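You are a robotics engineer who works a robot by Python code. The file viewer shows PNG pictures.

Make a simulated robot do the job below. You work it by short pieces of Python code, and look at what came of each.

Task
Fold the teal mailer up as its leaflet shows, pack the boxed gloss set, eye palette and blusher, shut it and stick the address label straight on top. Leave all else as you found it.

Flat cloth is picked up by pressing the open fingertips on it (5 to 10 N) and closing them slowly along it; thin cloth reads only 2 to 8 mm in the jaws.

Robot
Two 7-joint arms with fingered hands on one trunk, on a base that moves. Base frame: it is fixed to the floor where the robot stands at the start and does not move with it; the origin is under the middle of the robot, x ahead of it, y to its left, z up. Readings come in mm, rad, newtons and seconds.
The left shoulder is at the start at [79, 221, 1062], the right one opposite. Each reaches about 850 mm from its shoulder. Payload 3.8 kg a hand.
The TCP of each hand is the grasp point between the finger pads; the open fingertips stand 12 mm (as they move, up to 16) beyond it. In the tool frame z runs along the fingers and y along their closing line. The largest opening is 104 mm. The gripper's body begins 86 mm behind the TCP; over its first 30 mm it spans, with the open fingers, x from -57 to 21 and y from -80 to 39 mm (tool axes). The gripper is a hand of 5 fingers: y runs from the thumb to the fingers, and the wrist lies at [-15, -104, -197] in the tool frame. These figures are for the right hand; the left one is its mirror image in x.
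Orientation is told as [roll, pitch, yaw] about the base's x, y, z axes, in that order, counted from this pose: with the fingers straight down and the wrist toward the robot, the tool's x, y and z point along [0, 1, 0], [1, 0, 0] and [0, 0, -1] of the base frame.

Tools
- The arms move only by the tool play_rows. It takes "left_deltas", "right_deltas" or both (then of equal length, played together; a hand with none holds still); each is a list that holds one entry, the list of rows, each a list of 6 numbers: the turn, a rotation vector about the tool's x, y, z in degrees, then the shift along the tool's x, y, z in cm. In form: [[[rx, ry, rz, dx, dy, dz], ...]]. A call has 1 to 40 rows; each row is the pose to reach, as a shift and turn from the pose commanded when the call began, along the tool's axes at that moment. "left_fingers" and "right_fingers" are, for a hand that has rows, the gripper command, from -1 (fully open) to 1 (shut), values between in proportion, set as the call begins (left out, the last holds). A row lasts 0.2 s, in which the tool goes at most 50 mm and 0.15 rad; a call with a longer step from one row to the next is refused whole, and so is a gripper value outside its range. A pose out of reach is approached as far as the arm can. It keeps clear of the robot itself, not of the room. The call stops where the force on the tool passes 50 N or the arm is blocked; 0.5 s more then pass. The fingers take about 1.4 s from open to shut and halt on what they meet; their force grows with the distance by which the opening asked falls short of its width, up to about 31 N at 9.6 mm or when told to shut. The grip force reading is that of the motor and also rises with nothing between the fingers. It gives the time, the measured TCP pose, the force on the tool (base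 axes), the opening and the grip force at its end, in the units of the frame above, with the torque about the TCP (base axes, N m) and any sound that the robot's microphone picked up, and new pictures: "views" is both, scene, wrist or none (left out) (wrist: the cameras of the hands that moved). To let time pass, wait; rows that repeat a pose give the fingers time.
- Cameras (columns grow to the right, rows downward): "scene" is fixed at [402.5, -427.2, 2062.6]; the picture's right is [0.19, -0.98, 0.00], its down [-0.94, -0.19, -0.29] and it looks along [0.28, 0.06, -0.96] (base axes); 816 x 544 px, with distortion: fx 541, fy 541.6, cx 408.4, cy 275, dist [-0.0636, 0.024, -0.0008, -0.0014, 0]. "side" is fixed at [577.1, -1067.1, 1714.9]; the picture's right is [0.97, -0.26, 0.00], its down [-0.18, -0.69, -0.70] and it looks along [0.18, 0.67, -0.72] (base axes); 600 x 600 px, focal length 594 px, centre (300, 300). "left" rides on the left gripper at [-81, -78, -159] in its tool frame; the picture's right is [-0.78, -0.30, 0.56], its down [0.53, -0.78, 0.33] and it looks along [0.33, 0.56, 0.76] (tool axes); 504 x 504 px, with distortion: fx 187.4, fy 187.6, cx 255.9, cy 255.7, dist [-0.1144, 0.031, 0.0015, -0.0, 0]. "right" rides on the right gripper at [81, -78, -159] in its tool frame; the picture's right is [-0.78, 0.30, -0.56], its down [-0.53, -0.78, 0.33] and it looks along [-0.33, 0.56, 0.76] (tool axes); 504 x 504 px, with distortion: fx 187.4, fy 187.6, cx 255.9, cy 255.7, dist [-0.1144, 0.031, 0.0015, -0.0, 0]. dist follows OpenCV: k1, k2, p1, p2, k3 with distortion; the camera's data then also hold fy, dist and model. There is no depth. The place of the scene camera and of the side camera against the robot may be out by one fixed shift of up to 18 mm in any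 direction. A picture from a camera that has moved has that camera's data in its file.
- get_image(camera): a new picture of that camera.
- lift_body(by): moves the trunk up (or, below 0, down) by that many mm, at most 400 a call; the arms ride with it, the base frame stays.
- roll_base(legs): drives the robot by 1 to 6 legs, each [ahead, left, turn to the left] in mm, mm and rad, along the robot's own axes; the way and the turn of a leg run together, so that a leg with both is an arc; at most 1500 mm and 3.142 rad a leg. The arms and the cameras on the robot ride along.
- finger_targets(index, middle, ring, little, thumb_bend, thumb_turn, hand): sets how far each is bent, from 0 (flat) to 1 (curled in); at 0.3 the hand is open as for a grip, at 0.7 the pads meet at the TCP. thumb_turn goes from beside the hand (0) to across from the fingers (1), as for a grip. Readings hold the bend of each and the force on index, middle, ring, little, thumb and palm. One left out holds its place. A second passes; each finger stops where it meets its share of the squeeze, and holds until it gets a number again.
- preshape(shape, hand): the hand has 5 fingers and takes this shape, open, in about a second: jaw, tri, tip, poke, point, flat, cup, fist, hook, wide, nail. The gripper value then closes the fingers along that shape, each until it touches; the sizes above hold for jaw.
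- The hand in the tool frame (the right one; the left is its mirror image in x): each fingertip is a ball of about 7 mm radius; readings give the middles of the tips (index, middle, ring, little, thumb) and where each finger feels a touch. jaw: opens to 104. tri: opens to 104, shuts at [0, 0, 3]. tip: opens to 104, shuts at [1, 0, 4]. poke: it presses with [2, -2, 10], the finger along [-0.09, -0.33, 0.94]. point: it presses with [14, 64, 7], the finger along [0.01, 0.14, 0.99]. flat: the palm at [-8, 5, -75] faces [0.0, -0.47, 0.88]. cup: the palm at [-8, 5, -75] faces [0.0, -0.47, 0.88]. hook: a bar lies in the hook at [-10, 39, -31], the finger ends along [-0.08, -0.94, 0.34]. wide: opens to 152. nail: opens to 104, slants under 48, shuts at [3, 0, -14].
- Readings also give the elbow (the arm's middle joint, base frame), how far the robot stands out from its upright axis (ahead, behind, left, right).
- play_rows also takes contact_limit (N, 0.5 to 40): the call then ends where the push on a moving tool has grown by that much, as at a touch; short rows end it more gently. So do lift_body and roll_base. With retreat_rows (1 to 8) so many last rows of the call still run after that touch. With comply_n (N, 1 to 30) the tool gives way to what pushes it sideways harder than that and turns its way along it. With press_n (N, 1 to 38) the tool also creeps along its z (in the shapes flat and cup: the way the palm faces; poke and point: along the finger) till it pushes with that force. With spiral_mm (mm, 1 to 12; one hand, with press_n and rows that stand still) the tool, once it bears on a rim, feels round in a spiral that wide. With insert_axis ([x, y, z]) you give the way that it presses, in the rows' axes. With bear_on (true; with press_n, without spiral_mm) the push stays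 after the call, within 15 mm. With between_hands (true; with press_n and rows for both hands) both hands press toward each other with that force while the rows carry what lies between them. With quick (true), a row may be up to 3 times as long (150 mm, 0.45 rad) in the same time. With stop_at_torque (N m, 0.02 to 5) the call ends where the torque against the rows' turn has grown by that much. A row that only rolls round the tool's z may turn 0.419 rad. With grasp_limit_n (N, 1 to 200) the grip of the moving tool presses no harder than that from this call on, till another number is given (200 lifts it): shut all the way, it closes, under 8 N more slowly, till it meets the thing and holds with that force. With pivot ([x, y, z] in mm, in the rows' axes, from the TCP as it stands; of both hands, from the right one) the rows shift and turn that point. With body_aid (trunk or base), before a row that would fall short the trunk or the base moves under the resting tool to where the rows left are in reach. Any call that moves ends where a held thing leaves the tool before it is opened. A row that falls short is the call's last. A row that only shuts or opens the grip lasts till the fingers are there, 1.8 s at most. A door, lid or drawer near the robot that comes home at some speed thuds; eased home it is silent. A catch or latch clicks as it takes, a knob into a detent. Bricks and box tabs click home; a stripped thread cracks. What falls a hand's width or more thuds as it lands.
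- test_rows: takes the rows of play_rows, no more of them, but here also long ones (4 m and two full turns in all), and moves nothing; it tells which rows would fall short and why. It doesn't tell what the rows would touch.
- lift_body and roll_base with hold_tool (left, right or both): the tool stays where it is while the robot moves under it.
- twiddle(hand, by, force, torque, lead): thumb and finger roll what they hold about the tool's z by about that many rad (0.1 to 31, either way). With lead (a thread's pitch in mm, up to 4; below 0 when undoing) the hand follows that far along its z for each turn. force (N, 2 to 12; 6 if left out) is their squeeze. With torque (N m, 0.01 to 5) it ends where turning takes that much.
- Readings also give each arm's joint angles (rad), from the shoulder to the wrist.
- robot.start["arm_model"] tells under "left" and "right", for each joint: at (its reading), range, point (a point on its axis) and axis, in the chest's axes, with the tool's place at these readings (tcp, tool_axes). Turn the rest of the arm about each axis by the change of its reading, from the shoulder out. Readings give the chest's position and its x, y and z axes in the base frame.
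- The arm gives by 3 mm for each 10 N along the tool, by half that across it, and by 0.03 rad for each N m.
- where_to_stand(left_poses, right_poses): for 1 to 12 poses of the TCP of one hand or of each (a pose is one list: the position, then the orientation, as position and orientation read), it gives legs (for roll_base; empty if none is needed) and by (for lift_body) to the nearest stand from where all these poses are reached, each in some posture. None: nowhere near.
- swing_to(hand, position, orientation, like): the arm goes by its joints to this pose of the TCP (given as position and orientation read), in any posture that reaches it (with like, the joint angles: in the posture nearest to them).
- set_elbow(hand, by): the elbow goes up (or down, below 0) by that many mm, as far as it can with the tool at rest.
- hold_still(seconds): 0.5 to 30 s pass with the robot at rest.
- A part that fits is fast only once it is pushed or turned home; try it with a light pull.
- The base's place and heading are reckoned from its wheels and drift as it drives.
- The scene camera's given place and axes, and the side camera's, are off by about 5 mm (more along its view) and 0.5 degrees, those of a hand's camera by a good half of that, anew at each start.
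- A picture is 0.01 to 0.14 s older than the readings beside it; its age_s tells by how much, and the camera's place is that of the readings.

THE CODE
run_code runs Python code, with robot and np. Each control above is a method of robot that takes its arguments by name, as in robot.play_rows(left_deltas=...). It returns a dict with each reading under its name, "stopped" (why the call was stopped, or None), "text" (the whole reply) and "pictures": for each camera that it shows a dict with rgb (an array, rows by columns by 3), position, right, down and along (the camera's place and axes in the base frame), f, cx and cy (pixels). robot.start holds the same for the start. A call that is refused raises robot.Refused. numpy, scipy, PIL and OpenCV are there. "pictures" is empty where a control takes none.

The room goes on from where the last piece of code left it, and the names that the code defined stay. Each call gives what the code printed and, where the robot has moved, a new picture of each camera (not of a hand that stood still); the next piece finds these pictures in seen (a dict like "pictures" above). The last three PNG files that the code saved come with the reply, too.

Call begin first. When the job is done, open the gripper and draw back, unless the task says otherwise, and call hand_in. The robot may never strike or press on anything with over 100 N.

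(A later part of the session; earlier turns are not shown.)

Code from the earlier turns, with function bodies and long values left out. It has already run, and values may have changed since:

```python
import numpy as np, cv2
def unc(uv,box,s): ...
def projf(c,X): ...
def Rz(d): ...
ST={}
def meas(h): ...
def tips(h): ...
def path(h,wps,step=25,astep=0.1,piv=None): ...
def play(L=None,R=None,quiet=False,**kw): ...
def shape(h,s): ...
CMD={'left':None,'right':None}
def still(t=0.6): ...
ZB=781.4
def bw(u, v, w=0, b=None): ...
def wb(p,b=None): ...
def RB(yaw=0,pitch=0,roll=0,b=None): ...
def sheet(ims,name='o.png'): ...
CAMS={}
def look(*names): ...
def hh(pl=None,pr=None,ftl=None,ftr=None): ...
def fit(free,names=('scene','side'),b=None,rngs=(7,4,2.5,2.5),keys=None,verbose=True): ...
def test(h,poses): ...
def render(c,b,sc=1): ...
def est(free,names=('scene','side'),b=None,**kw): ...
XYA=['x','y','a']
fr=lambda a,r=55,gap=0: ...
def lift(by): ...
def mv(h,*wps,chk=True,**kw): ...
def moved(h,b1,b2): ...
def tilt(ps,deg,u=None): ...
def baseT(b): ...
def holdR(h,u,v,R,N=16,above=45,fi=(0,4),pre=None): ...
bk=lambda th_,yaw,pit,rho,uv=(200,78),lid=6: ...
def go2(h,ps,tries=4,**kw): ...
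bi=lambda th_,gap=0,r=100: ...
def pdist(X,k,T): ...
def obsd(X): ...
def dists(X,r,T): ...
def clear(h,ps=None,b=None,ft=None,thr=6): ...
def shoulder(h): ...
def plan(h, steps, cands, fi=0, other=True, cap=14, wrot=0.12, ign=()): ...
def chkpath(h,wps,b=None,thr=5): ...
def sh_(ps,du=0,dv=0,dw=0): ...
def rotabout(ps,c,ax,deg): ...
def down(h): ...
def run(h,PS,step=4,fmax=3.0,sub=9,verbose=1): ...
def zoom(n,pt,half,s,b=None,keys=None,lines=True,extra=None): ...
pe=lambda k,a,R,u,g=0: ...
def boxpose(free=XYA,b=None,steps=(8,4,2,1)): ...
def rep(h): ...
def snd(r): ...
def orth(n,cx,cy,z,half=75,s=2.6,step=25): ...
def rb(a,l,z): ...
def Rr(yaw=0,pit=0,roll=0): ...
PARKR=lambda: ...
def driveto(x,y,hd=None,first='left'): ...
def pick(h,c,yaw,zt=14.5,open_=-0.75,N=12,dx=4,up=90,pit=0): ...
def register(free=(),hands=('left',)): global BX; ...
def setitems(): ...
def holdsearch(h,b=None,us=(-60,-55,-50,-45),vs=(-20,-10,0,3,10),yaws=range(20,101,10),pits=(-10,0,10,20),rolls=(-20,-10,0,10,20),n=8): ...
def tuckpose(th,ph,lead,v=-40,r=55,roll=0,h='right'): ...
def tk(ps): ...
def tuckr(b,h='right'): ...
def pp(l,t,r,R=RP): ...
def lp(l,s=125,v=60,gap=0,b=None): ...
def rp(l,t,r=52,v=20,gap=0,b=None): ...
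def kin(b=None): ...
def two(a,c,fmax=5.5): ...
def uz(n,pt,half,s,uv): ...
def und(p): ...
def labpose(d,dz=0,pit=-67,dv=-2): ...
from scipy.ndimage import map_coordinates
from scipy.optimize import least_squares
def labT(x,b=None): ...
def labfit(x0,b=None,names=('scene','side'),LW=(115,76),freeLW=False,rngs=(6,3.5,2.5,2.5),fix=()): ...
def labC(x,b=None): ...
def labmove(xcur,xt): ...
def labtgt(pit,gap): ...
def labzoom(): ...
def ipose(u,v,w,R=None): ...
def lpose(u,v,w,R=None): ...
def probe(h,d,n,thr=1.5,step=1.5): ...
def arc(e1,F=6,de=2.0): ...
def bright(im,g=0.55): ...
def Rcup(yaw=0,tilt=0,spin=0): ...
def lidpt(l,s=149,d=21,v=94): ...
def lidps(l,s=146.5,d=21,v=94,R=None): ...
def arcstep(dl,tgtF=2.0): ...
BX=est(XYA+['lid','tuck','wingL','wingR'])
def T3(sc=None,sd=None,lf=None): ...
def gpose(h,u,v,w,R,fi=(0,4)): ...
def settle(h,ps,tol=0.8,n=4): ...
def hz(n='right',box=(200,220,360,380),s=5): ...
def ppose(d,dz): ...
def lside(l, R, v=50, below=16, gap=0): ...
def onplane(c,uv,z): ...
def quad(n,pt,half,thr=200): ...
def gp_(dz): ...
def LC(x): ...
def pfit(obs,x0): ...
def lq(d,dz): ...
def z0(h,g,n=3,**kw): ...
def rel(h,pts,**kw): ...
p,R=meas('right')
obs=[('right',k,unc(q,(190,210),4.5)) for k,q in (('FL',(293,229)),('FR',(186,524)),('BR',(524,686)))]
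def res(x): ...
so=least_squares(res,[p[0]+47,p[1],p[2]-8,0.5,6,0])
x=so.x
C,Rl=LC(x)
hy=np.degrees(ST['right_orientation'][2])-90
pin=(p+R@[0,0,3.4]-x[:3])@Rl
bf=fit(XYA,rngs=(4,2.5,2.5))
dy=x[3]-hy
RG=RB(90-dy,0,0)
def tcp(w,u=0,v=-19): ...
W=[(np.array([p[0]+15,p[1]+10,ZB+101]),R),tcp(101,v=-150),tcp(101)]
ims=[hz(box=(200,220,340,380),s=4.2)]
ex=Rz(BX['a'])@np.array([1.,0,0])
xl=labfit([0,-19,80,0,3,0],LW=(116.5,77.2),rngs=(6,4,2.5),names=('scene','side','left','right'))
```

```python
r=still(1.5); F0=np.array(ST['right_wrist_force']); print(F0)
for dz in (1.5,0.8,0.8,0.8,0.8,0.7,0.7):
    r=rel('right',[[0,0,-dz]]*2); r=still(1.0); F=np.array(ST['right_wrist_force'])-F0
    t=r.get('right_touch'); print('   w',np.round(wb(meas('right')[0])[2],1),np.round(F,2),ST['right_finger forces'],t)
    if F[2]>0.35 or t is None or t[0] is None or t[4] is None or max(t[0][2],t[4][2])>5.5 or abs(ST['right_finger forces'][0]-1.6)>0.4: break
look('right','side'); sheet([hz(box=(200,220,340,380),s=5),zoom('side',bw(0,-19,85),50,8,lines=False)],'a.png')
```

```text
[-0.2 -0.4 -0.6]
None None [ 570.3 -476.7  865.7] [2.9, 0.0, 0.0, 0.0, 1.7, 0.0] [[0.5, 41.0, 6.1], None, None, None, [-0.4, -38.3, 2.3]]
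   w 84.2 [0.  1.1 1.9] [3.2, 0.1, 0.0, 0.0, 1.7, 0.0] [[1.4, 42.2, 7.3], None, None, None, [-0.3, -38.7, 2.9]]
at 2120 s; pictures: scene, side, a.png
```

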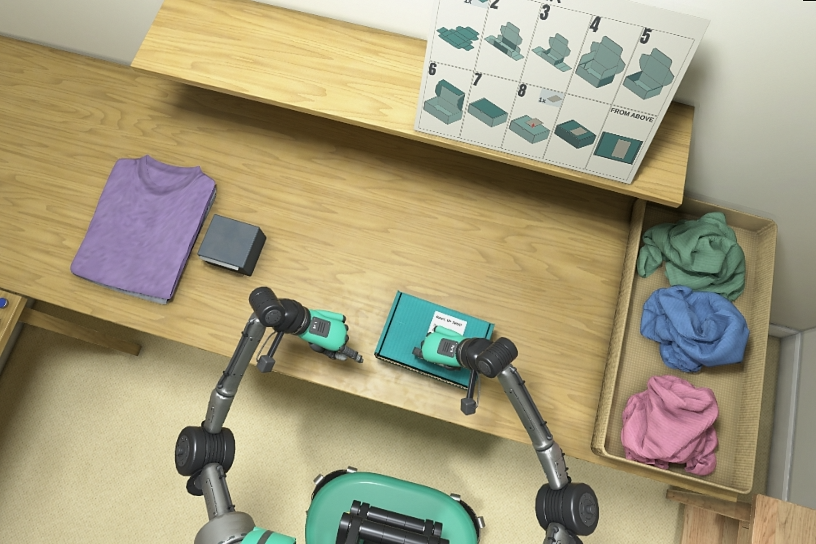

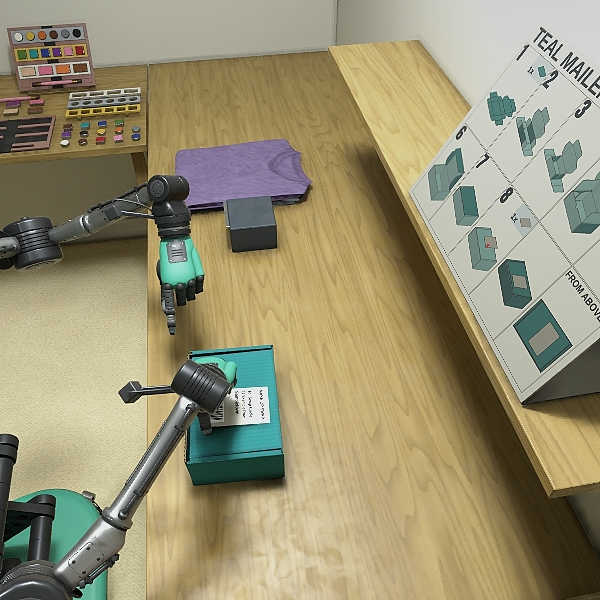

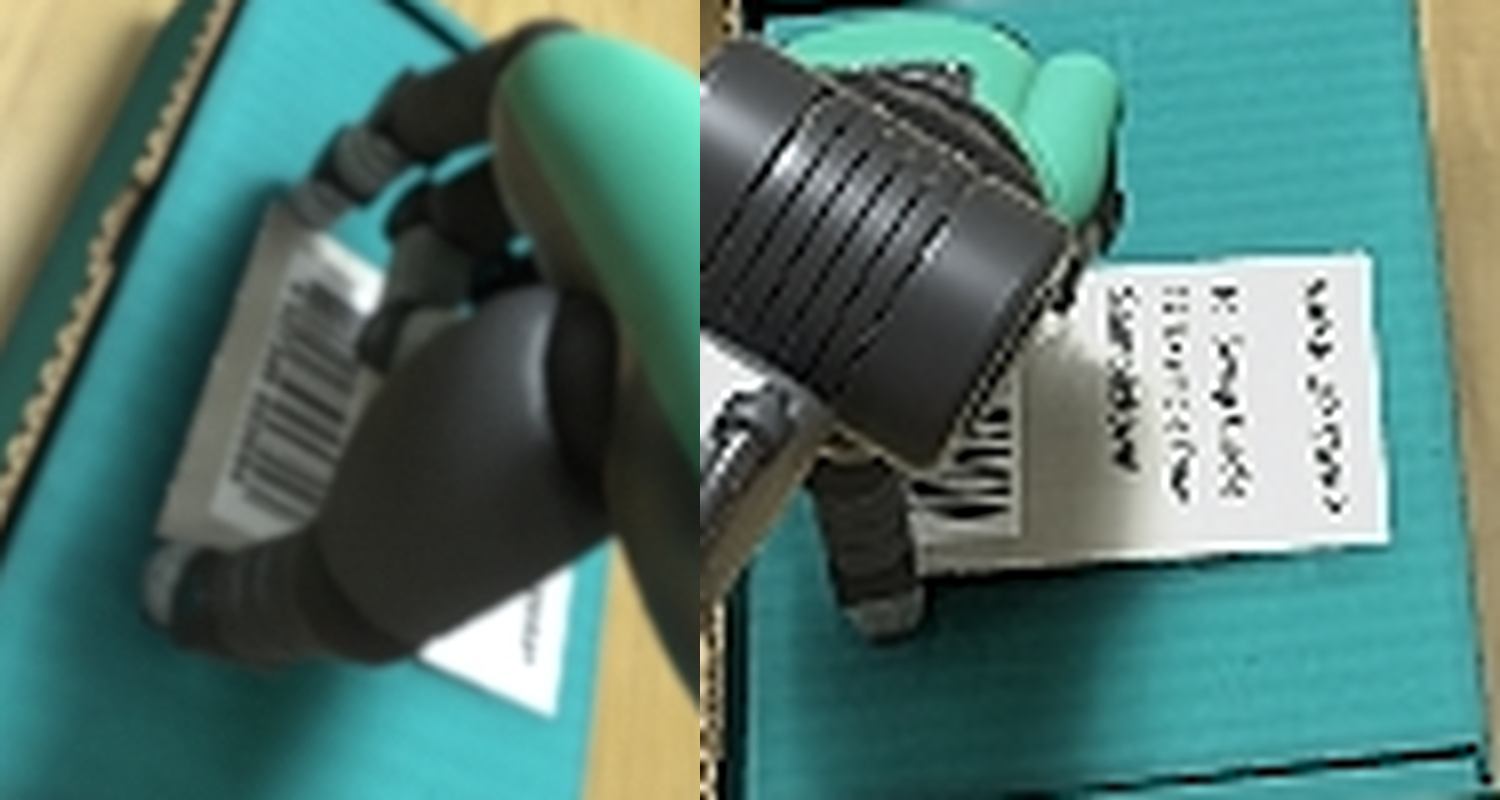

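```python
rel('right',[[0,0,0.45]]*2)
z0('right',-0.41,3); look('right'); ims=[hz(box=(200,220,340,380),s=4.2)]
z0('right',-0.48,3); look('right'); ims.append(hz(box=(200,220,340,380),s=4.2))
z0('right',-0.56,3); look('right','scene','side','left'); ims.append(hz(box=(200,220,340,380),s=4.2))
sheet(ims,'a.png'); zoom('side',bw(0,-19,85),50,9,lines=False).save('b.png')
```

```text
None None [ 570.1 -476.6  865.6] [3.4, 0.0, 0.0, 0.0, 1.7, 0.0] [[0.6, 41.8, 7.4], None, None, None, [-0.1, -39.0, 2.9]]
-0.41 None None 76.3 [1.1, 0.0, 0.0, 0.0, 1.2, 0.0] [[-0.4, 40.9, 5.1], None, None, None, [0.9, -39.4, 6.0]]
-0.48 None None 77.5 [0.0, 0.0, 0.0, 0.0, 0.0, 0.1] None
-0.56 None None 82.5 [0.0, 0.1, 0.0, 0.1, 0.1, 0.1] None
at 2123 s; pictures: scene, right, side, a.png, b.png
```

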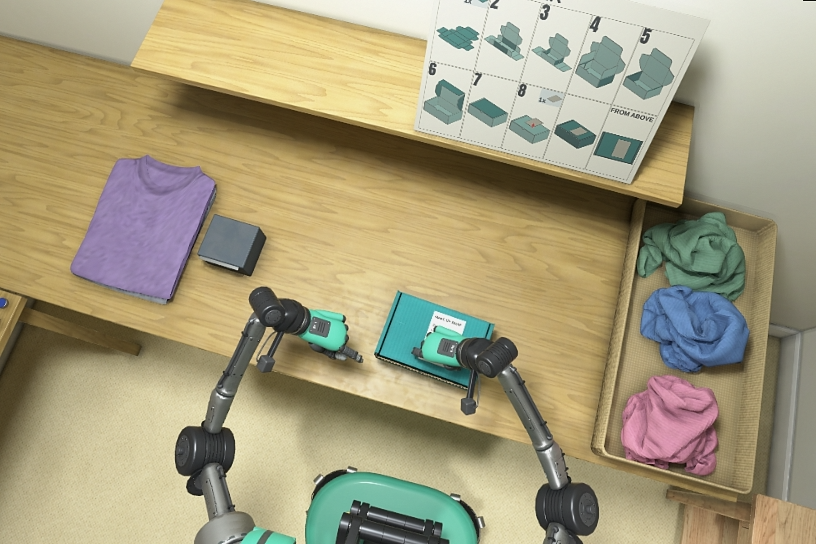

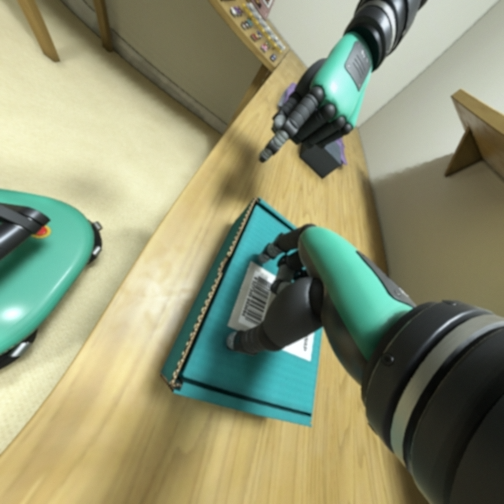

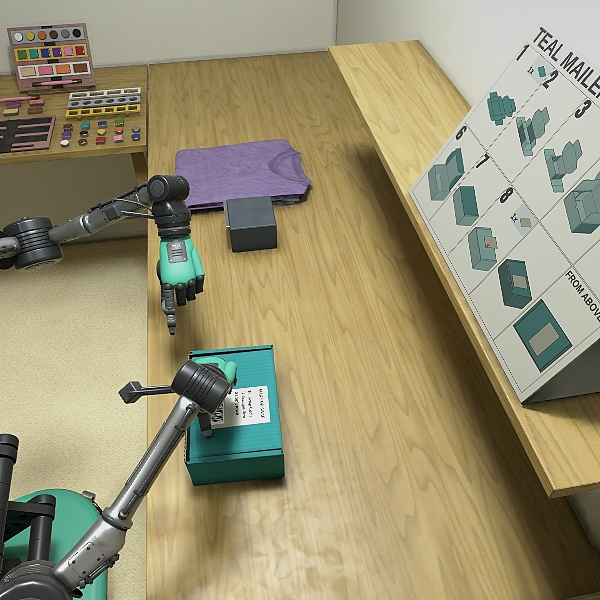

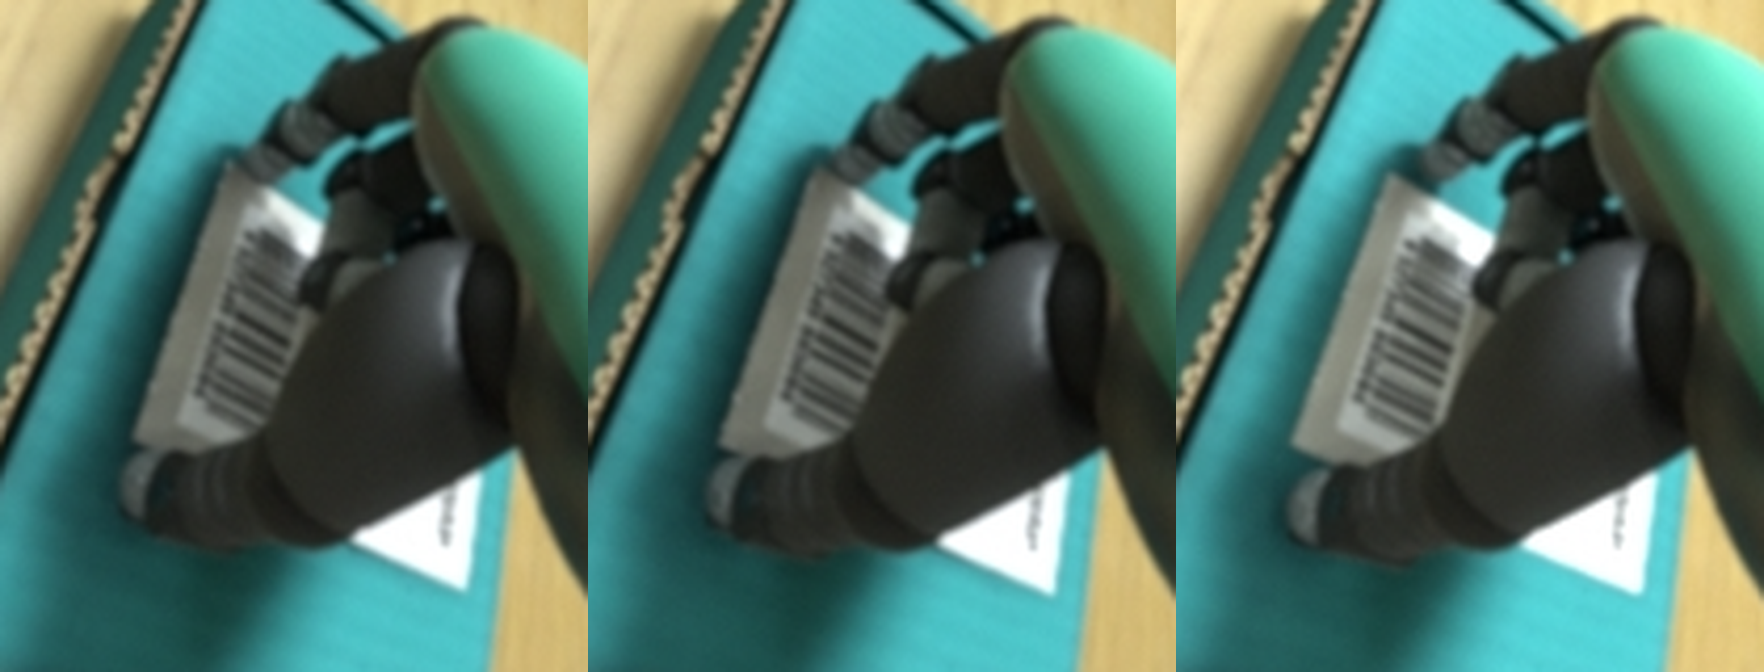

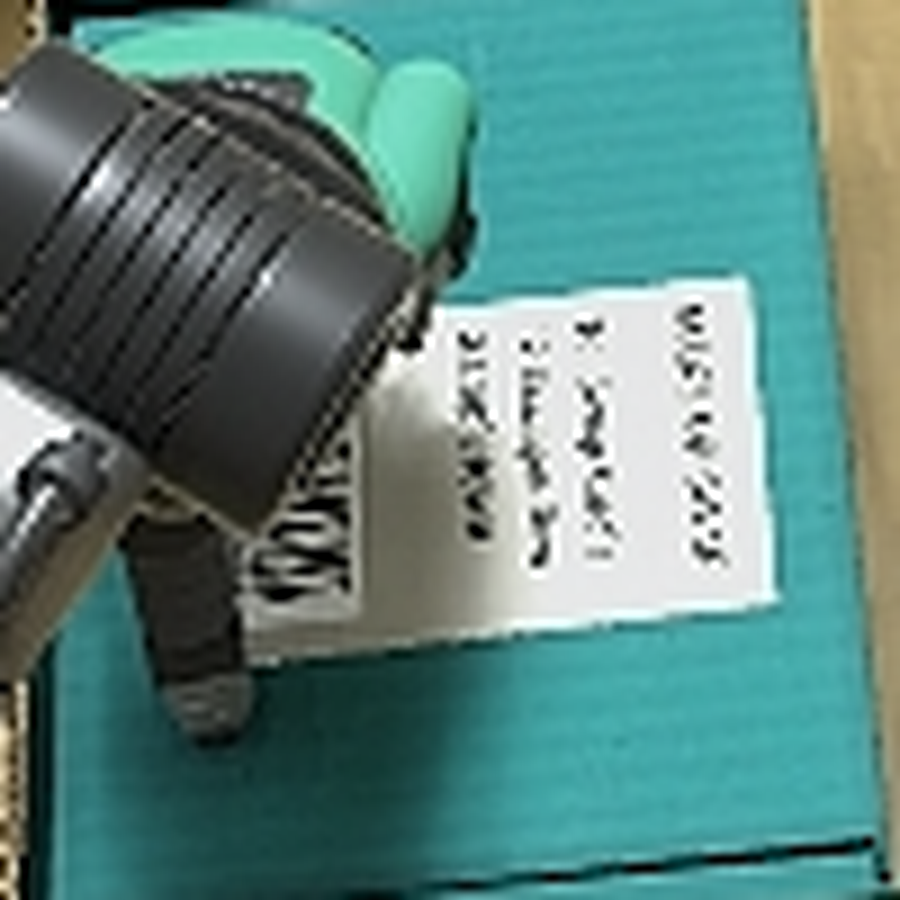

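```python
z0('right',-0.75,2)
rel('right',[[0,0,z] for z in (2,5,10,18,28,40,50)])
mv('right',(bw(-50,-210,170),RB(80,-10)))
shape('right','point'); still(1)
def labrep():
    global xl,bfx
    look('scene','side','left','right')
    bfx=fit(XYA,rngs=(4,2.5,2.5))
    xl=labfit([0,-19,76,0,-1,0],b=bfx,LW=(116.5,77.2),rngs=(6,4,2.5,2.5))
    return xl
labrep()
sheet([zoom('scene',bw(0,0,75),75,6,lines=False),zoom('side',bw(0,0,75),75,6,lines=False)],'a.png')
```

```text
-0.75 None None 92.0 [0.0, 0.0, 0.0, 0.1, 0.0, 0.0] None
None None [ 568.7 -477.8  915.1] [0.1, 0.0, 0.1, 0.0, 0.0, 0.1] None
fit {'x': 618.6, 'y': -467.7, 'a': -9.1} n 530 med 0.35
label u,v,w,yaw,pitch,roll,L,W [  0.2 -16.2  76.    0.   -2.2   0.2 116.5  77.2] n [88, 88] med 0.13
at 2131 s; pictures: scene, right, side, a.png
```

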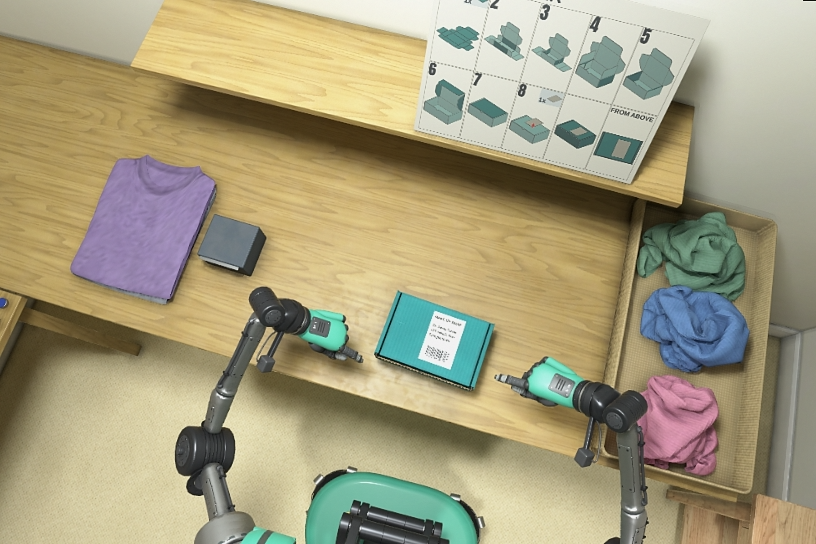

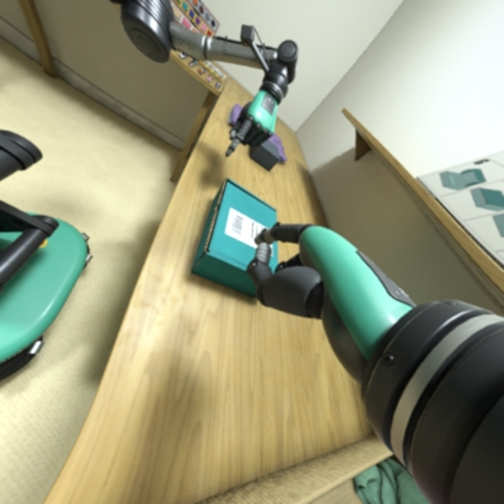

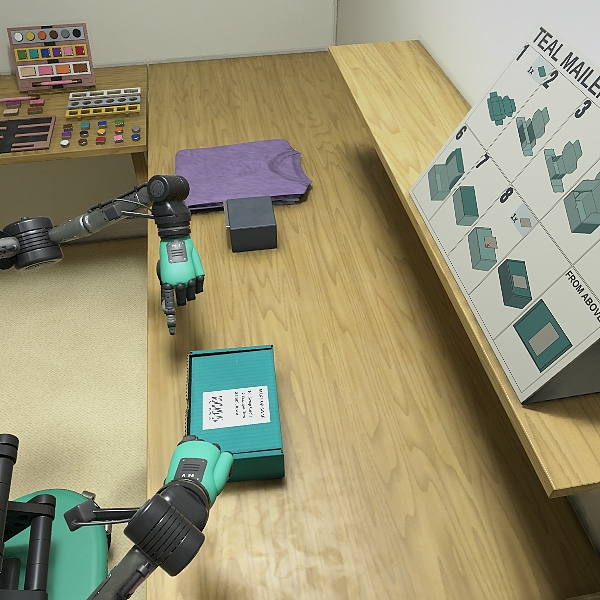

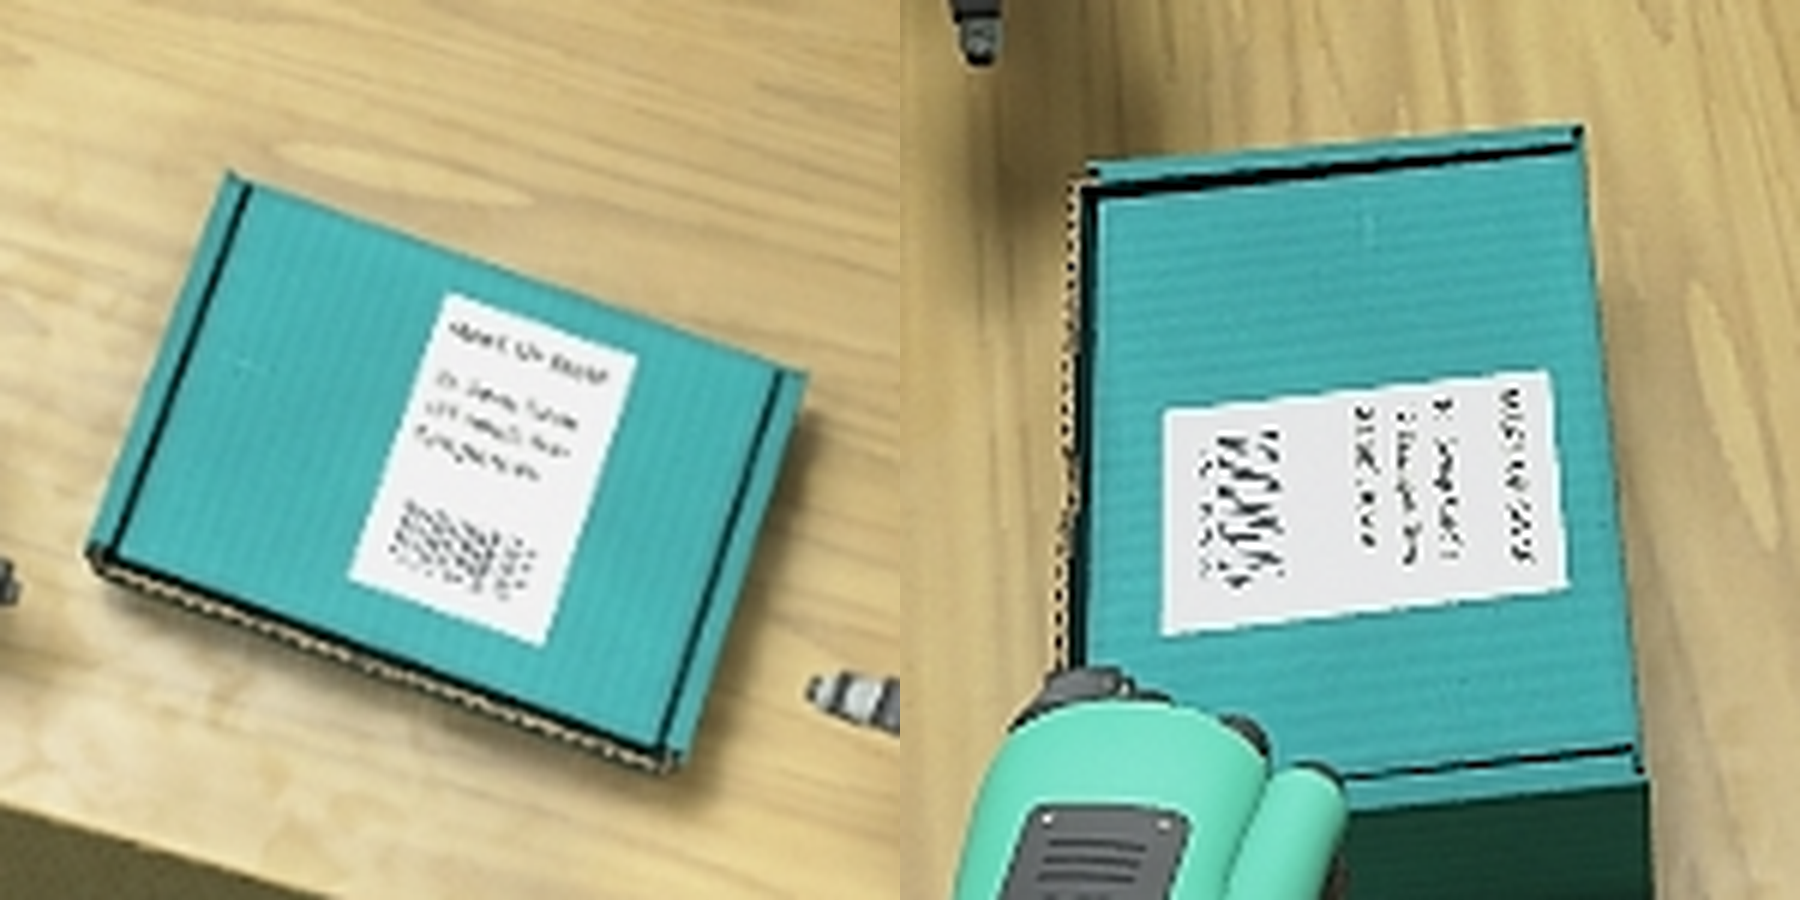

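```python
BX.update(x=618.2,y=-468.6,a=-9.3)
RI=RB(80,-12,0)
W=[ipose(0,-60,125,RI),ipose(0,-16,100,RI),ipose(0,-16,86,RI)]
print(chkpath('right',W,thr=8),hh(pr=W[-1])[0])
mv('right',*W[:2],step=15); mv('right',W[2],step=4)
ims=[]; nxt=0.8
for i in range(16):
    r=rel('right',[[0,0,-0.8]]*2); f=ST['right_finger forces'][0]
    if f>nxt:
        look('side','right'); ims.append(zoom('side',bw(0,-16,80),45,6.5,lines=False)); nxt=f+1.2; print('  tip',np.round(wb(tips('right')[0]),1))
    if f>3: break
sheet(ims[:3],'a.png')
```

```text
{'lid:t0': 6} 175
None None [ 607.7 -547.2  854.7] [0.1, 0.0, 0.0, 0.1, 0.0, 0.0] None
None None [ 606.9 -547.7  853.2] [0.1, 0.0, 0.0, 0.1, 0.0, 0.0] None
None None [ 608.5 -548.2  853.3] [0.0, 0.1, 0.0, 0.0, 0.1, 0.0] None
None None [ 607.5 -548.6  851.8] [0.0, 0.0, 0.0, 0.0, 0.0, 0.1] None
None None [ 607.7 -548.6  851.4] [0.0, 0.0, 0.0, 0.0, 0.1, 0.0] None
None None [ 606.9 -547.8  848.9] [0.0, 0.0, 0.0, 0.0, 0.0, 0.0] None
None None [ 607.3 -547.7  848.6] [0.0, 0.1, 0.0, 0.0, 0.0, 0.1] None
None None [ 607.  -548.5  849.3] [0.3, 0.0, 0.0, 0.0, 0.1, 0.0] [[13.8, 61.2, 5.8], None, None, None, None]
None None [ 608.  -548.1  848.8] [1.2, 0.0, 0.0, 0.0, 0.0, 0.0] [[13.9, 62.2, 5.3], None, None, None, None]
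  tip [ -0.7 -16.8  80.2]
None None [ 607.7 -548.1  848.8] [2.1, 0.0, 0.0, 0.1, 0.0, 0.0] [[12.7, 62.1, 4.9], None, None, None, None]
None None [ 607.6 -548.3  848.8] [2.9, 0.1, 0.0, 0.0, 0.0, 0.1] [[13.2, 63.3, 4.5], None, None, None, None]
  tip [ -0.2 -17.7  81.2]
None None [ 607.9 -548.3  848.5] [2.7, 0.0, 0.0, 0.1, 0.0, 0.0] [[14.1, 62.2, 4.7], None, None, None, None]
None None [ 607.6 -546.7  846.9] [3.6, 0.0, 0.0, 0.1, 0.0, 0.1] [[14.1, 62.0, 4.9], None, None, None, None]
at 2142 s; pictures: scene, right, side, a.png
```

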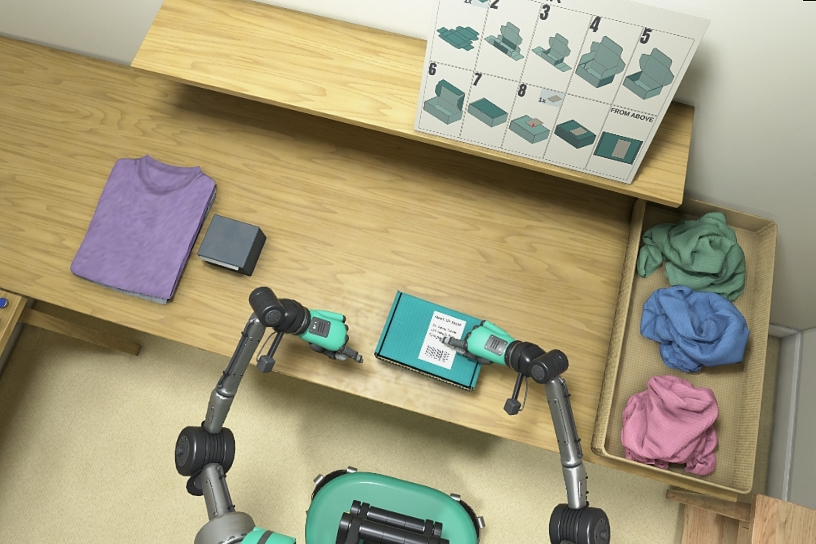

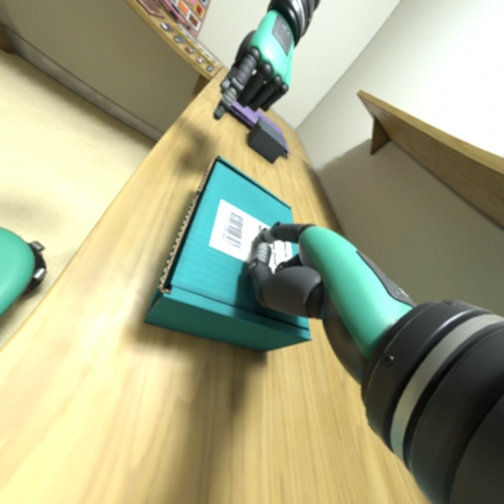

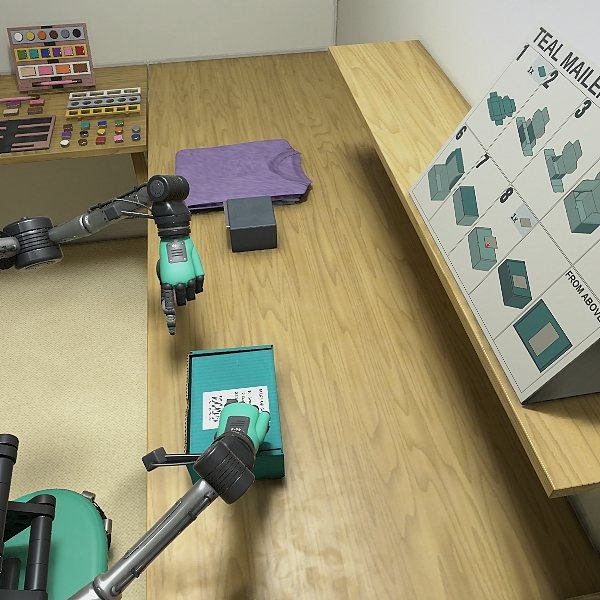

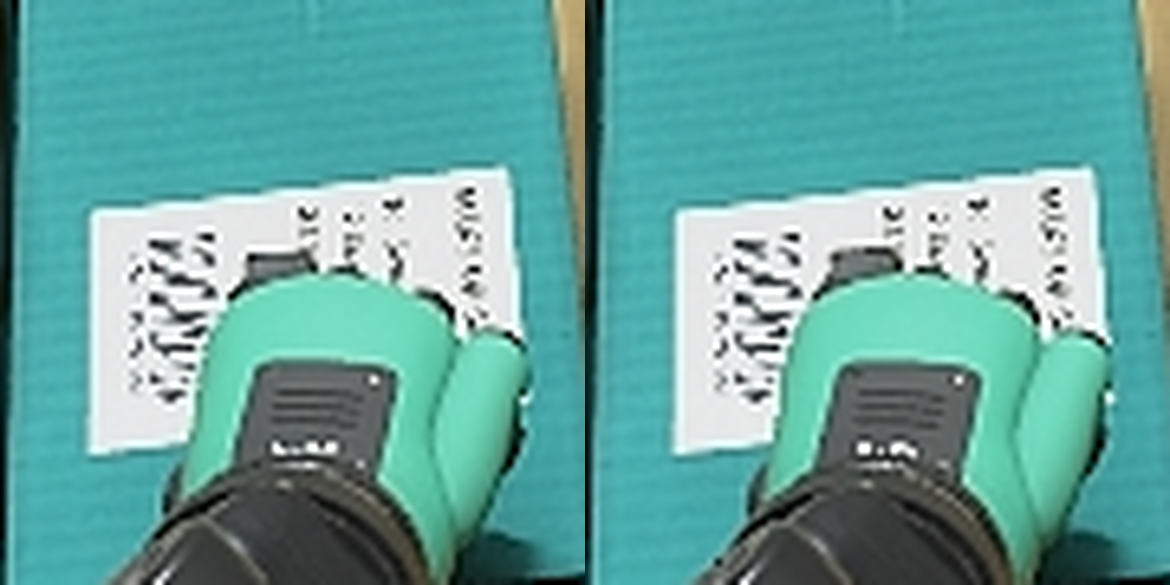

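```python
def vis():
    look('scene'); c=CAMS['scene']; Q=np.array([bw(u,v,75) for u in (-50,-40,45,52) for v in (8,16)]); uv=projf(c,Q)
    return np.round(map_coordinates(c['rgb'][...,0].astype(float),[uv[:,1],uv[:,0]],order=1))
for i in range(8):
    r=rel('right',[[0,0,-0.9]]*2); f=ST['right_finger forces'][0]; v_=vis(); print('   ',v_)
    if f>7.5 or np.median(v_)<120: break
r=still(3); print(r.get('heard'),ST['right_finger forces'],ST['right_wrist_force'],np.round(wb(tips('right')[0]),1),vis())
rel('right',[[0,0,z] for z in (1.5,3,4.5,6,7.5,9,11,14,18)])
mv('right',ipose(0,-150,125,RI)); labrep()
sheet([zoom('scene',bw(0,0,75),75,6,lines=False),zoom('right',bw(0,0,75),75,6,lines=False)],'a.png')
```

```text
None None [ 607.4 -546.9  846.5] [4.8, 0.0, 0.0, 0.1, 0.0, 0.0] [[13.4, 61.8, 4.8], None, None, None, None]
    [240. 240. 215. 240. 160. 188. 241. 240.]
None None [ 607.3 -548.9  846.6] [5.0, 0.1, 0.1, 0.1, 0.1, 0.0] [[13.1, 61.4, 3.1], None, None, None, None]
    [241. 240. 216. 241. 159. 188. 242. 241.]
None None [ 606.8 -548.7  846.3] [5.5, 0.1, 0.0, 0.1, 0.0, 0.0] [[13.4, 62.8, 4.0], None, None, None, None]
    [240. 242. 215. 241. 158. 186. 241. 241.]
None None [ 607.2 -548.5  846.1] [6.9, 0.0, 0.0, 0.0, 0.0, 0.0] [[13.7, 62.2, 3.4], None, None, None, None]
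    [242. 241. 214. 241. 158. 186. 242. 243.]
None None [ 608.4 -547.4  846.2] [7.6, 0.1, 0.0, 0.0, 0.0, 0.1] [[13.6, 62.0, 4.4], None, None, None, None]
    [242. 240. 215. 242. 159. 187. 240. 241.]
None [7.6, 0.0, 0.0, 0.0, 0.0, 0.0] [0.5, 0.5, 8.1] [ -0.4 -16.7  79.5] [241. 241. 215. 241. 160. 187. 241. 241.]
None None [ 608.5 -548.4  857.6] [0.0, 0.0, 0.0, 0.0, 0.0, 0.1] None
fit {'x': 618.1, 'y': -467.9, 'a': -9.6} n 541 med 0.4
label u,v,w,yaw,pitch,roll,L,W [  0.8 -16.   76.    0.5  -2.2   0.2 116.5  77.2] n [88, 88] med 0.13
at 2152 s; pictures: scene, right, side, a.png
```

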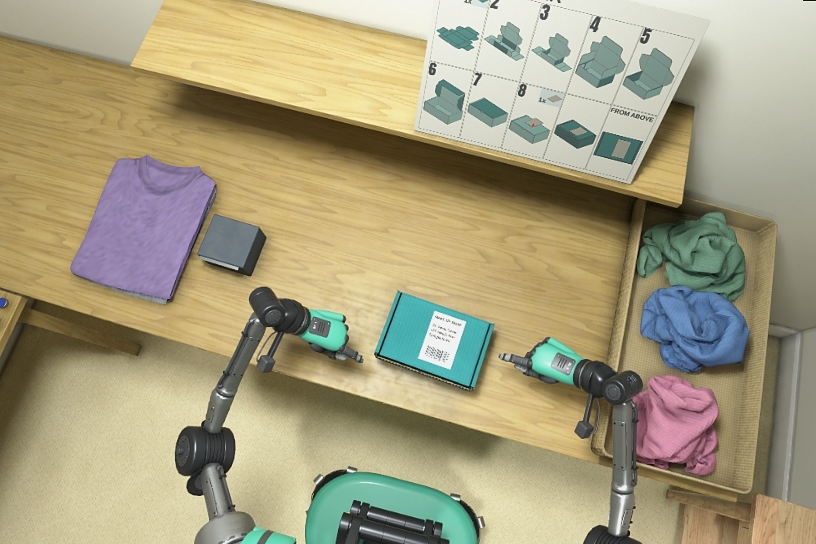

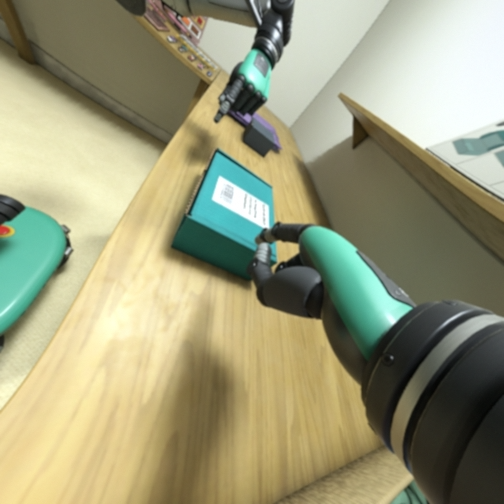

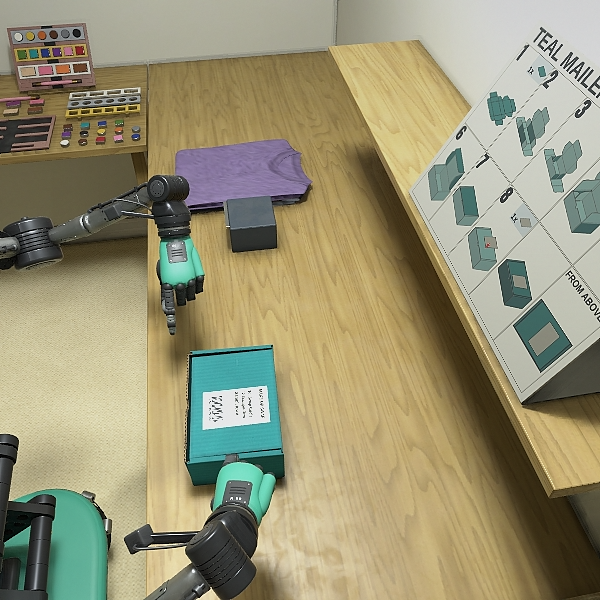

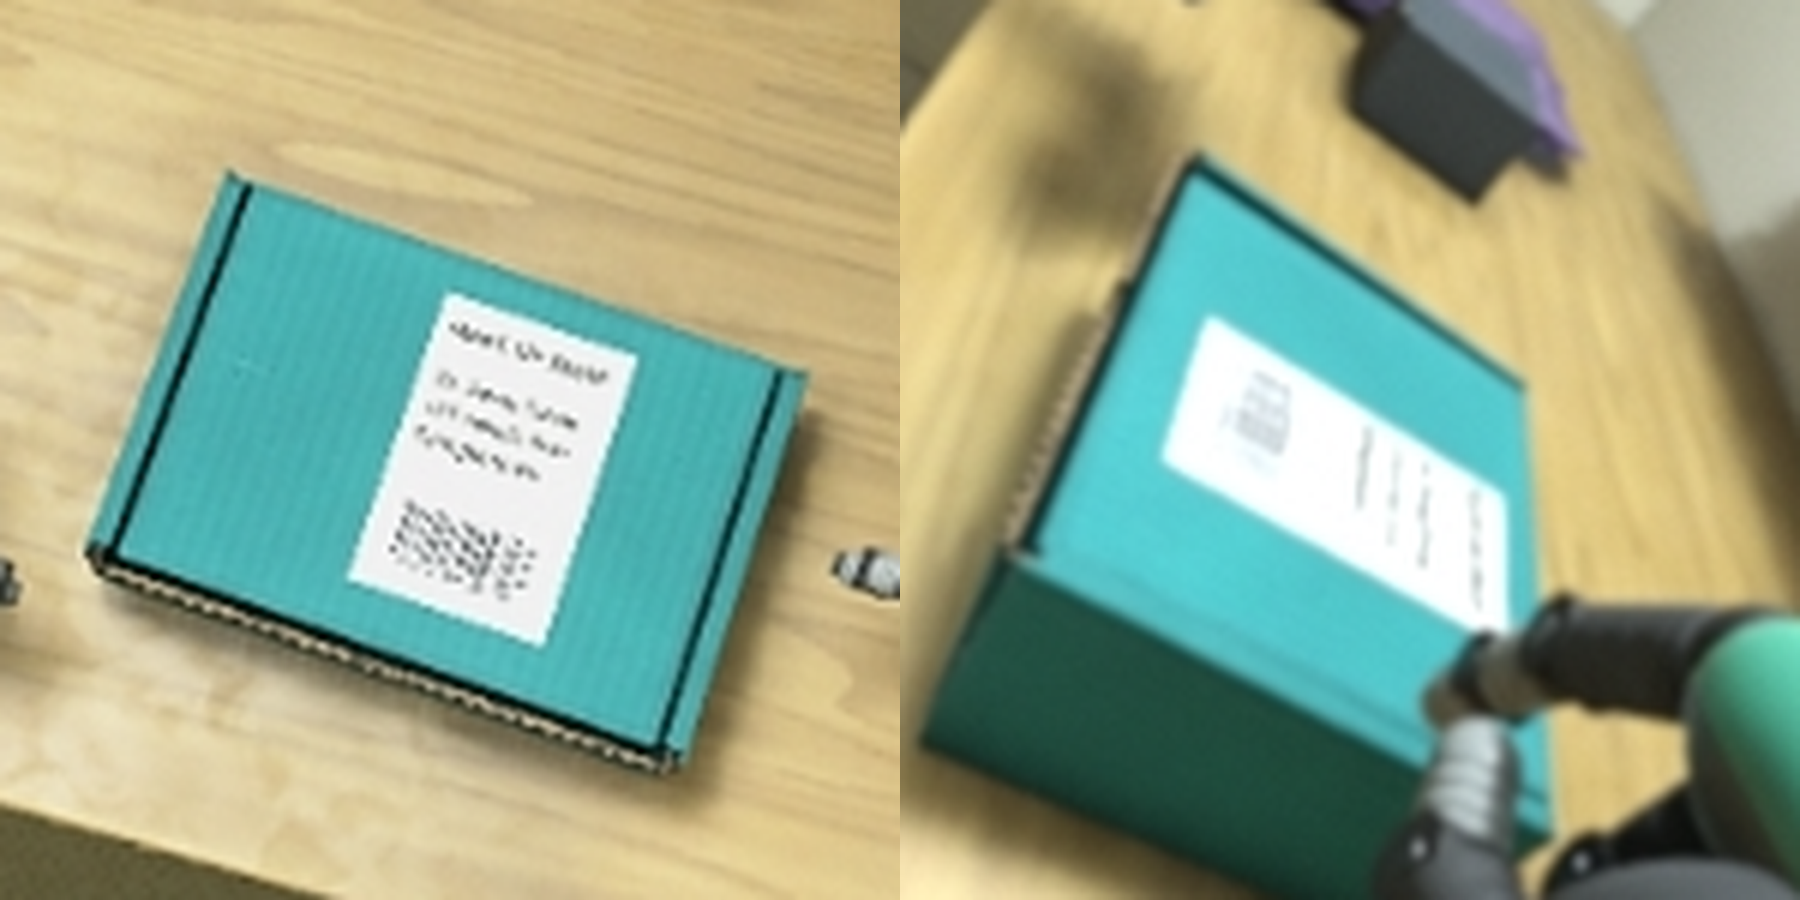

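```python
def pressat(u,v,N=7.0,hold=1.0):
    wl=74+u*0.03+7
    mv('right',ipose(u,v,wl+12,RI),step=15); mv('right',ipose(u,v,wl+2.5,RI),step=4)
    for i in range(16):
        CMD['right']=None; p,R=meas('right'); f=ST['right_finger forces'][0]
        r=play(R=[(p+[0,0,-(1.2 if f<N-2.5 else 0.8)],R)]*2,quiet=True); f=ST['right_finger forces'][0]
        if f>N or r.get('heard'): break
    h1=r.get('heard'); r=still(hold); v_=vis()
    print((u,v),ST['right_finger forces'],np.round(wb(tips('right')[0]),1),h1,r.get('heard'),np.median(v_))
    CMD['right']=None; p,R=meas('right'); play(R=[(p+[0,0,z],R) for z in (2,4,6,8,11,15,20)],quiet=True); CMD['right']=None
    return np.median(v_)>120
mv('right',ipose(0,-40,110,RI))
for u,v in [(38,-16),(-38,-16),(-44,8),(-44,-40),(44,-40),(44,8)]:
    if not pressat(u,v): break
mv('right',ipose(0,-150,125,RI)); labrep()
sheet([zoom('scene',bw(0,0,75),75,6,lines=False),zoom('right',bw(0,0,75),75,6,lines=False)],'a.png')
```

```text
(38, -16) [7.3, 0.1, 0.0, 0.0, 0.0, 0.0] [ 37.8 -15.   80.1] None None 240.5
(-38, -16) [7.6, 0.0, 0.0, 0.0, 0.0, 0.0] [-36.9 -13.5  77.8] None None 240.5
(-44, 8) [7.1, 0.0, 0.1, 0.1, 0.0, 0.1] [-43.   10.3  78.5] None None 185.5
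(-44, -40) [8.3, 0.0, 0.0, 0.0, 0.0, 0.0] [-44.5 -37.3  76.7] None None 240.5
(44, -40) [7.4, 0.0, 0.0, 0.0, 0.1, 0.0] [ 42.  -38.9  80.3] None None 241.0
(44, 8) [7.7, 0.1, 0.0, 0.0, 0.1, 0.0] [43.6  8.7 79.4] None None 226.5
fit {'x': 618.0, 'y': -467.8, 'a': -9.6} n 536 med 0.39
label u,v,w,yaw,pitch,roll,L,W [  0.7 -16.1  76.    0.5  -2.1   0.2 116.5  77.2] n [88, 88] med 0.13
at 2223 s; pictures: scene, right, side, a.png
```

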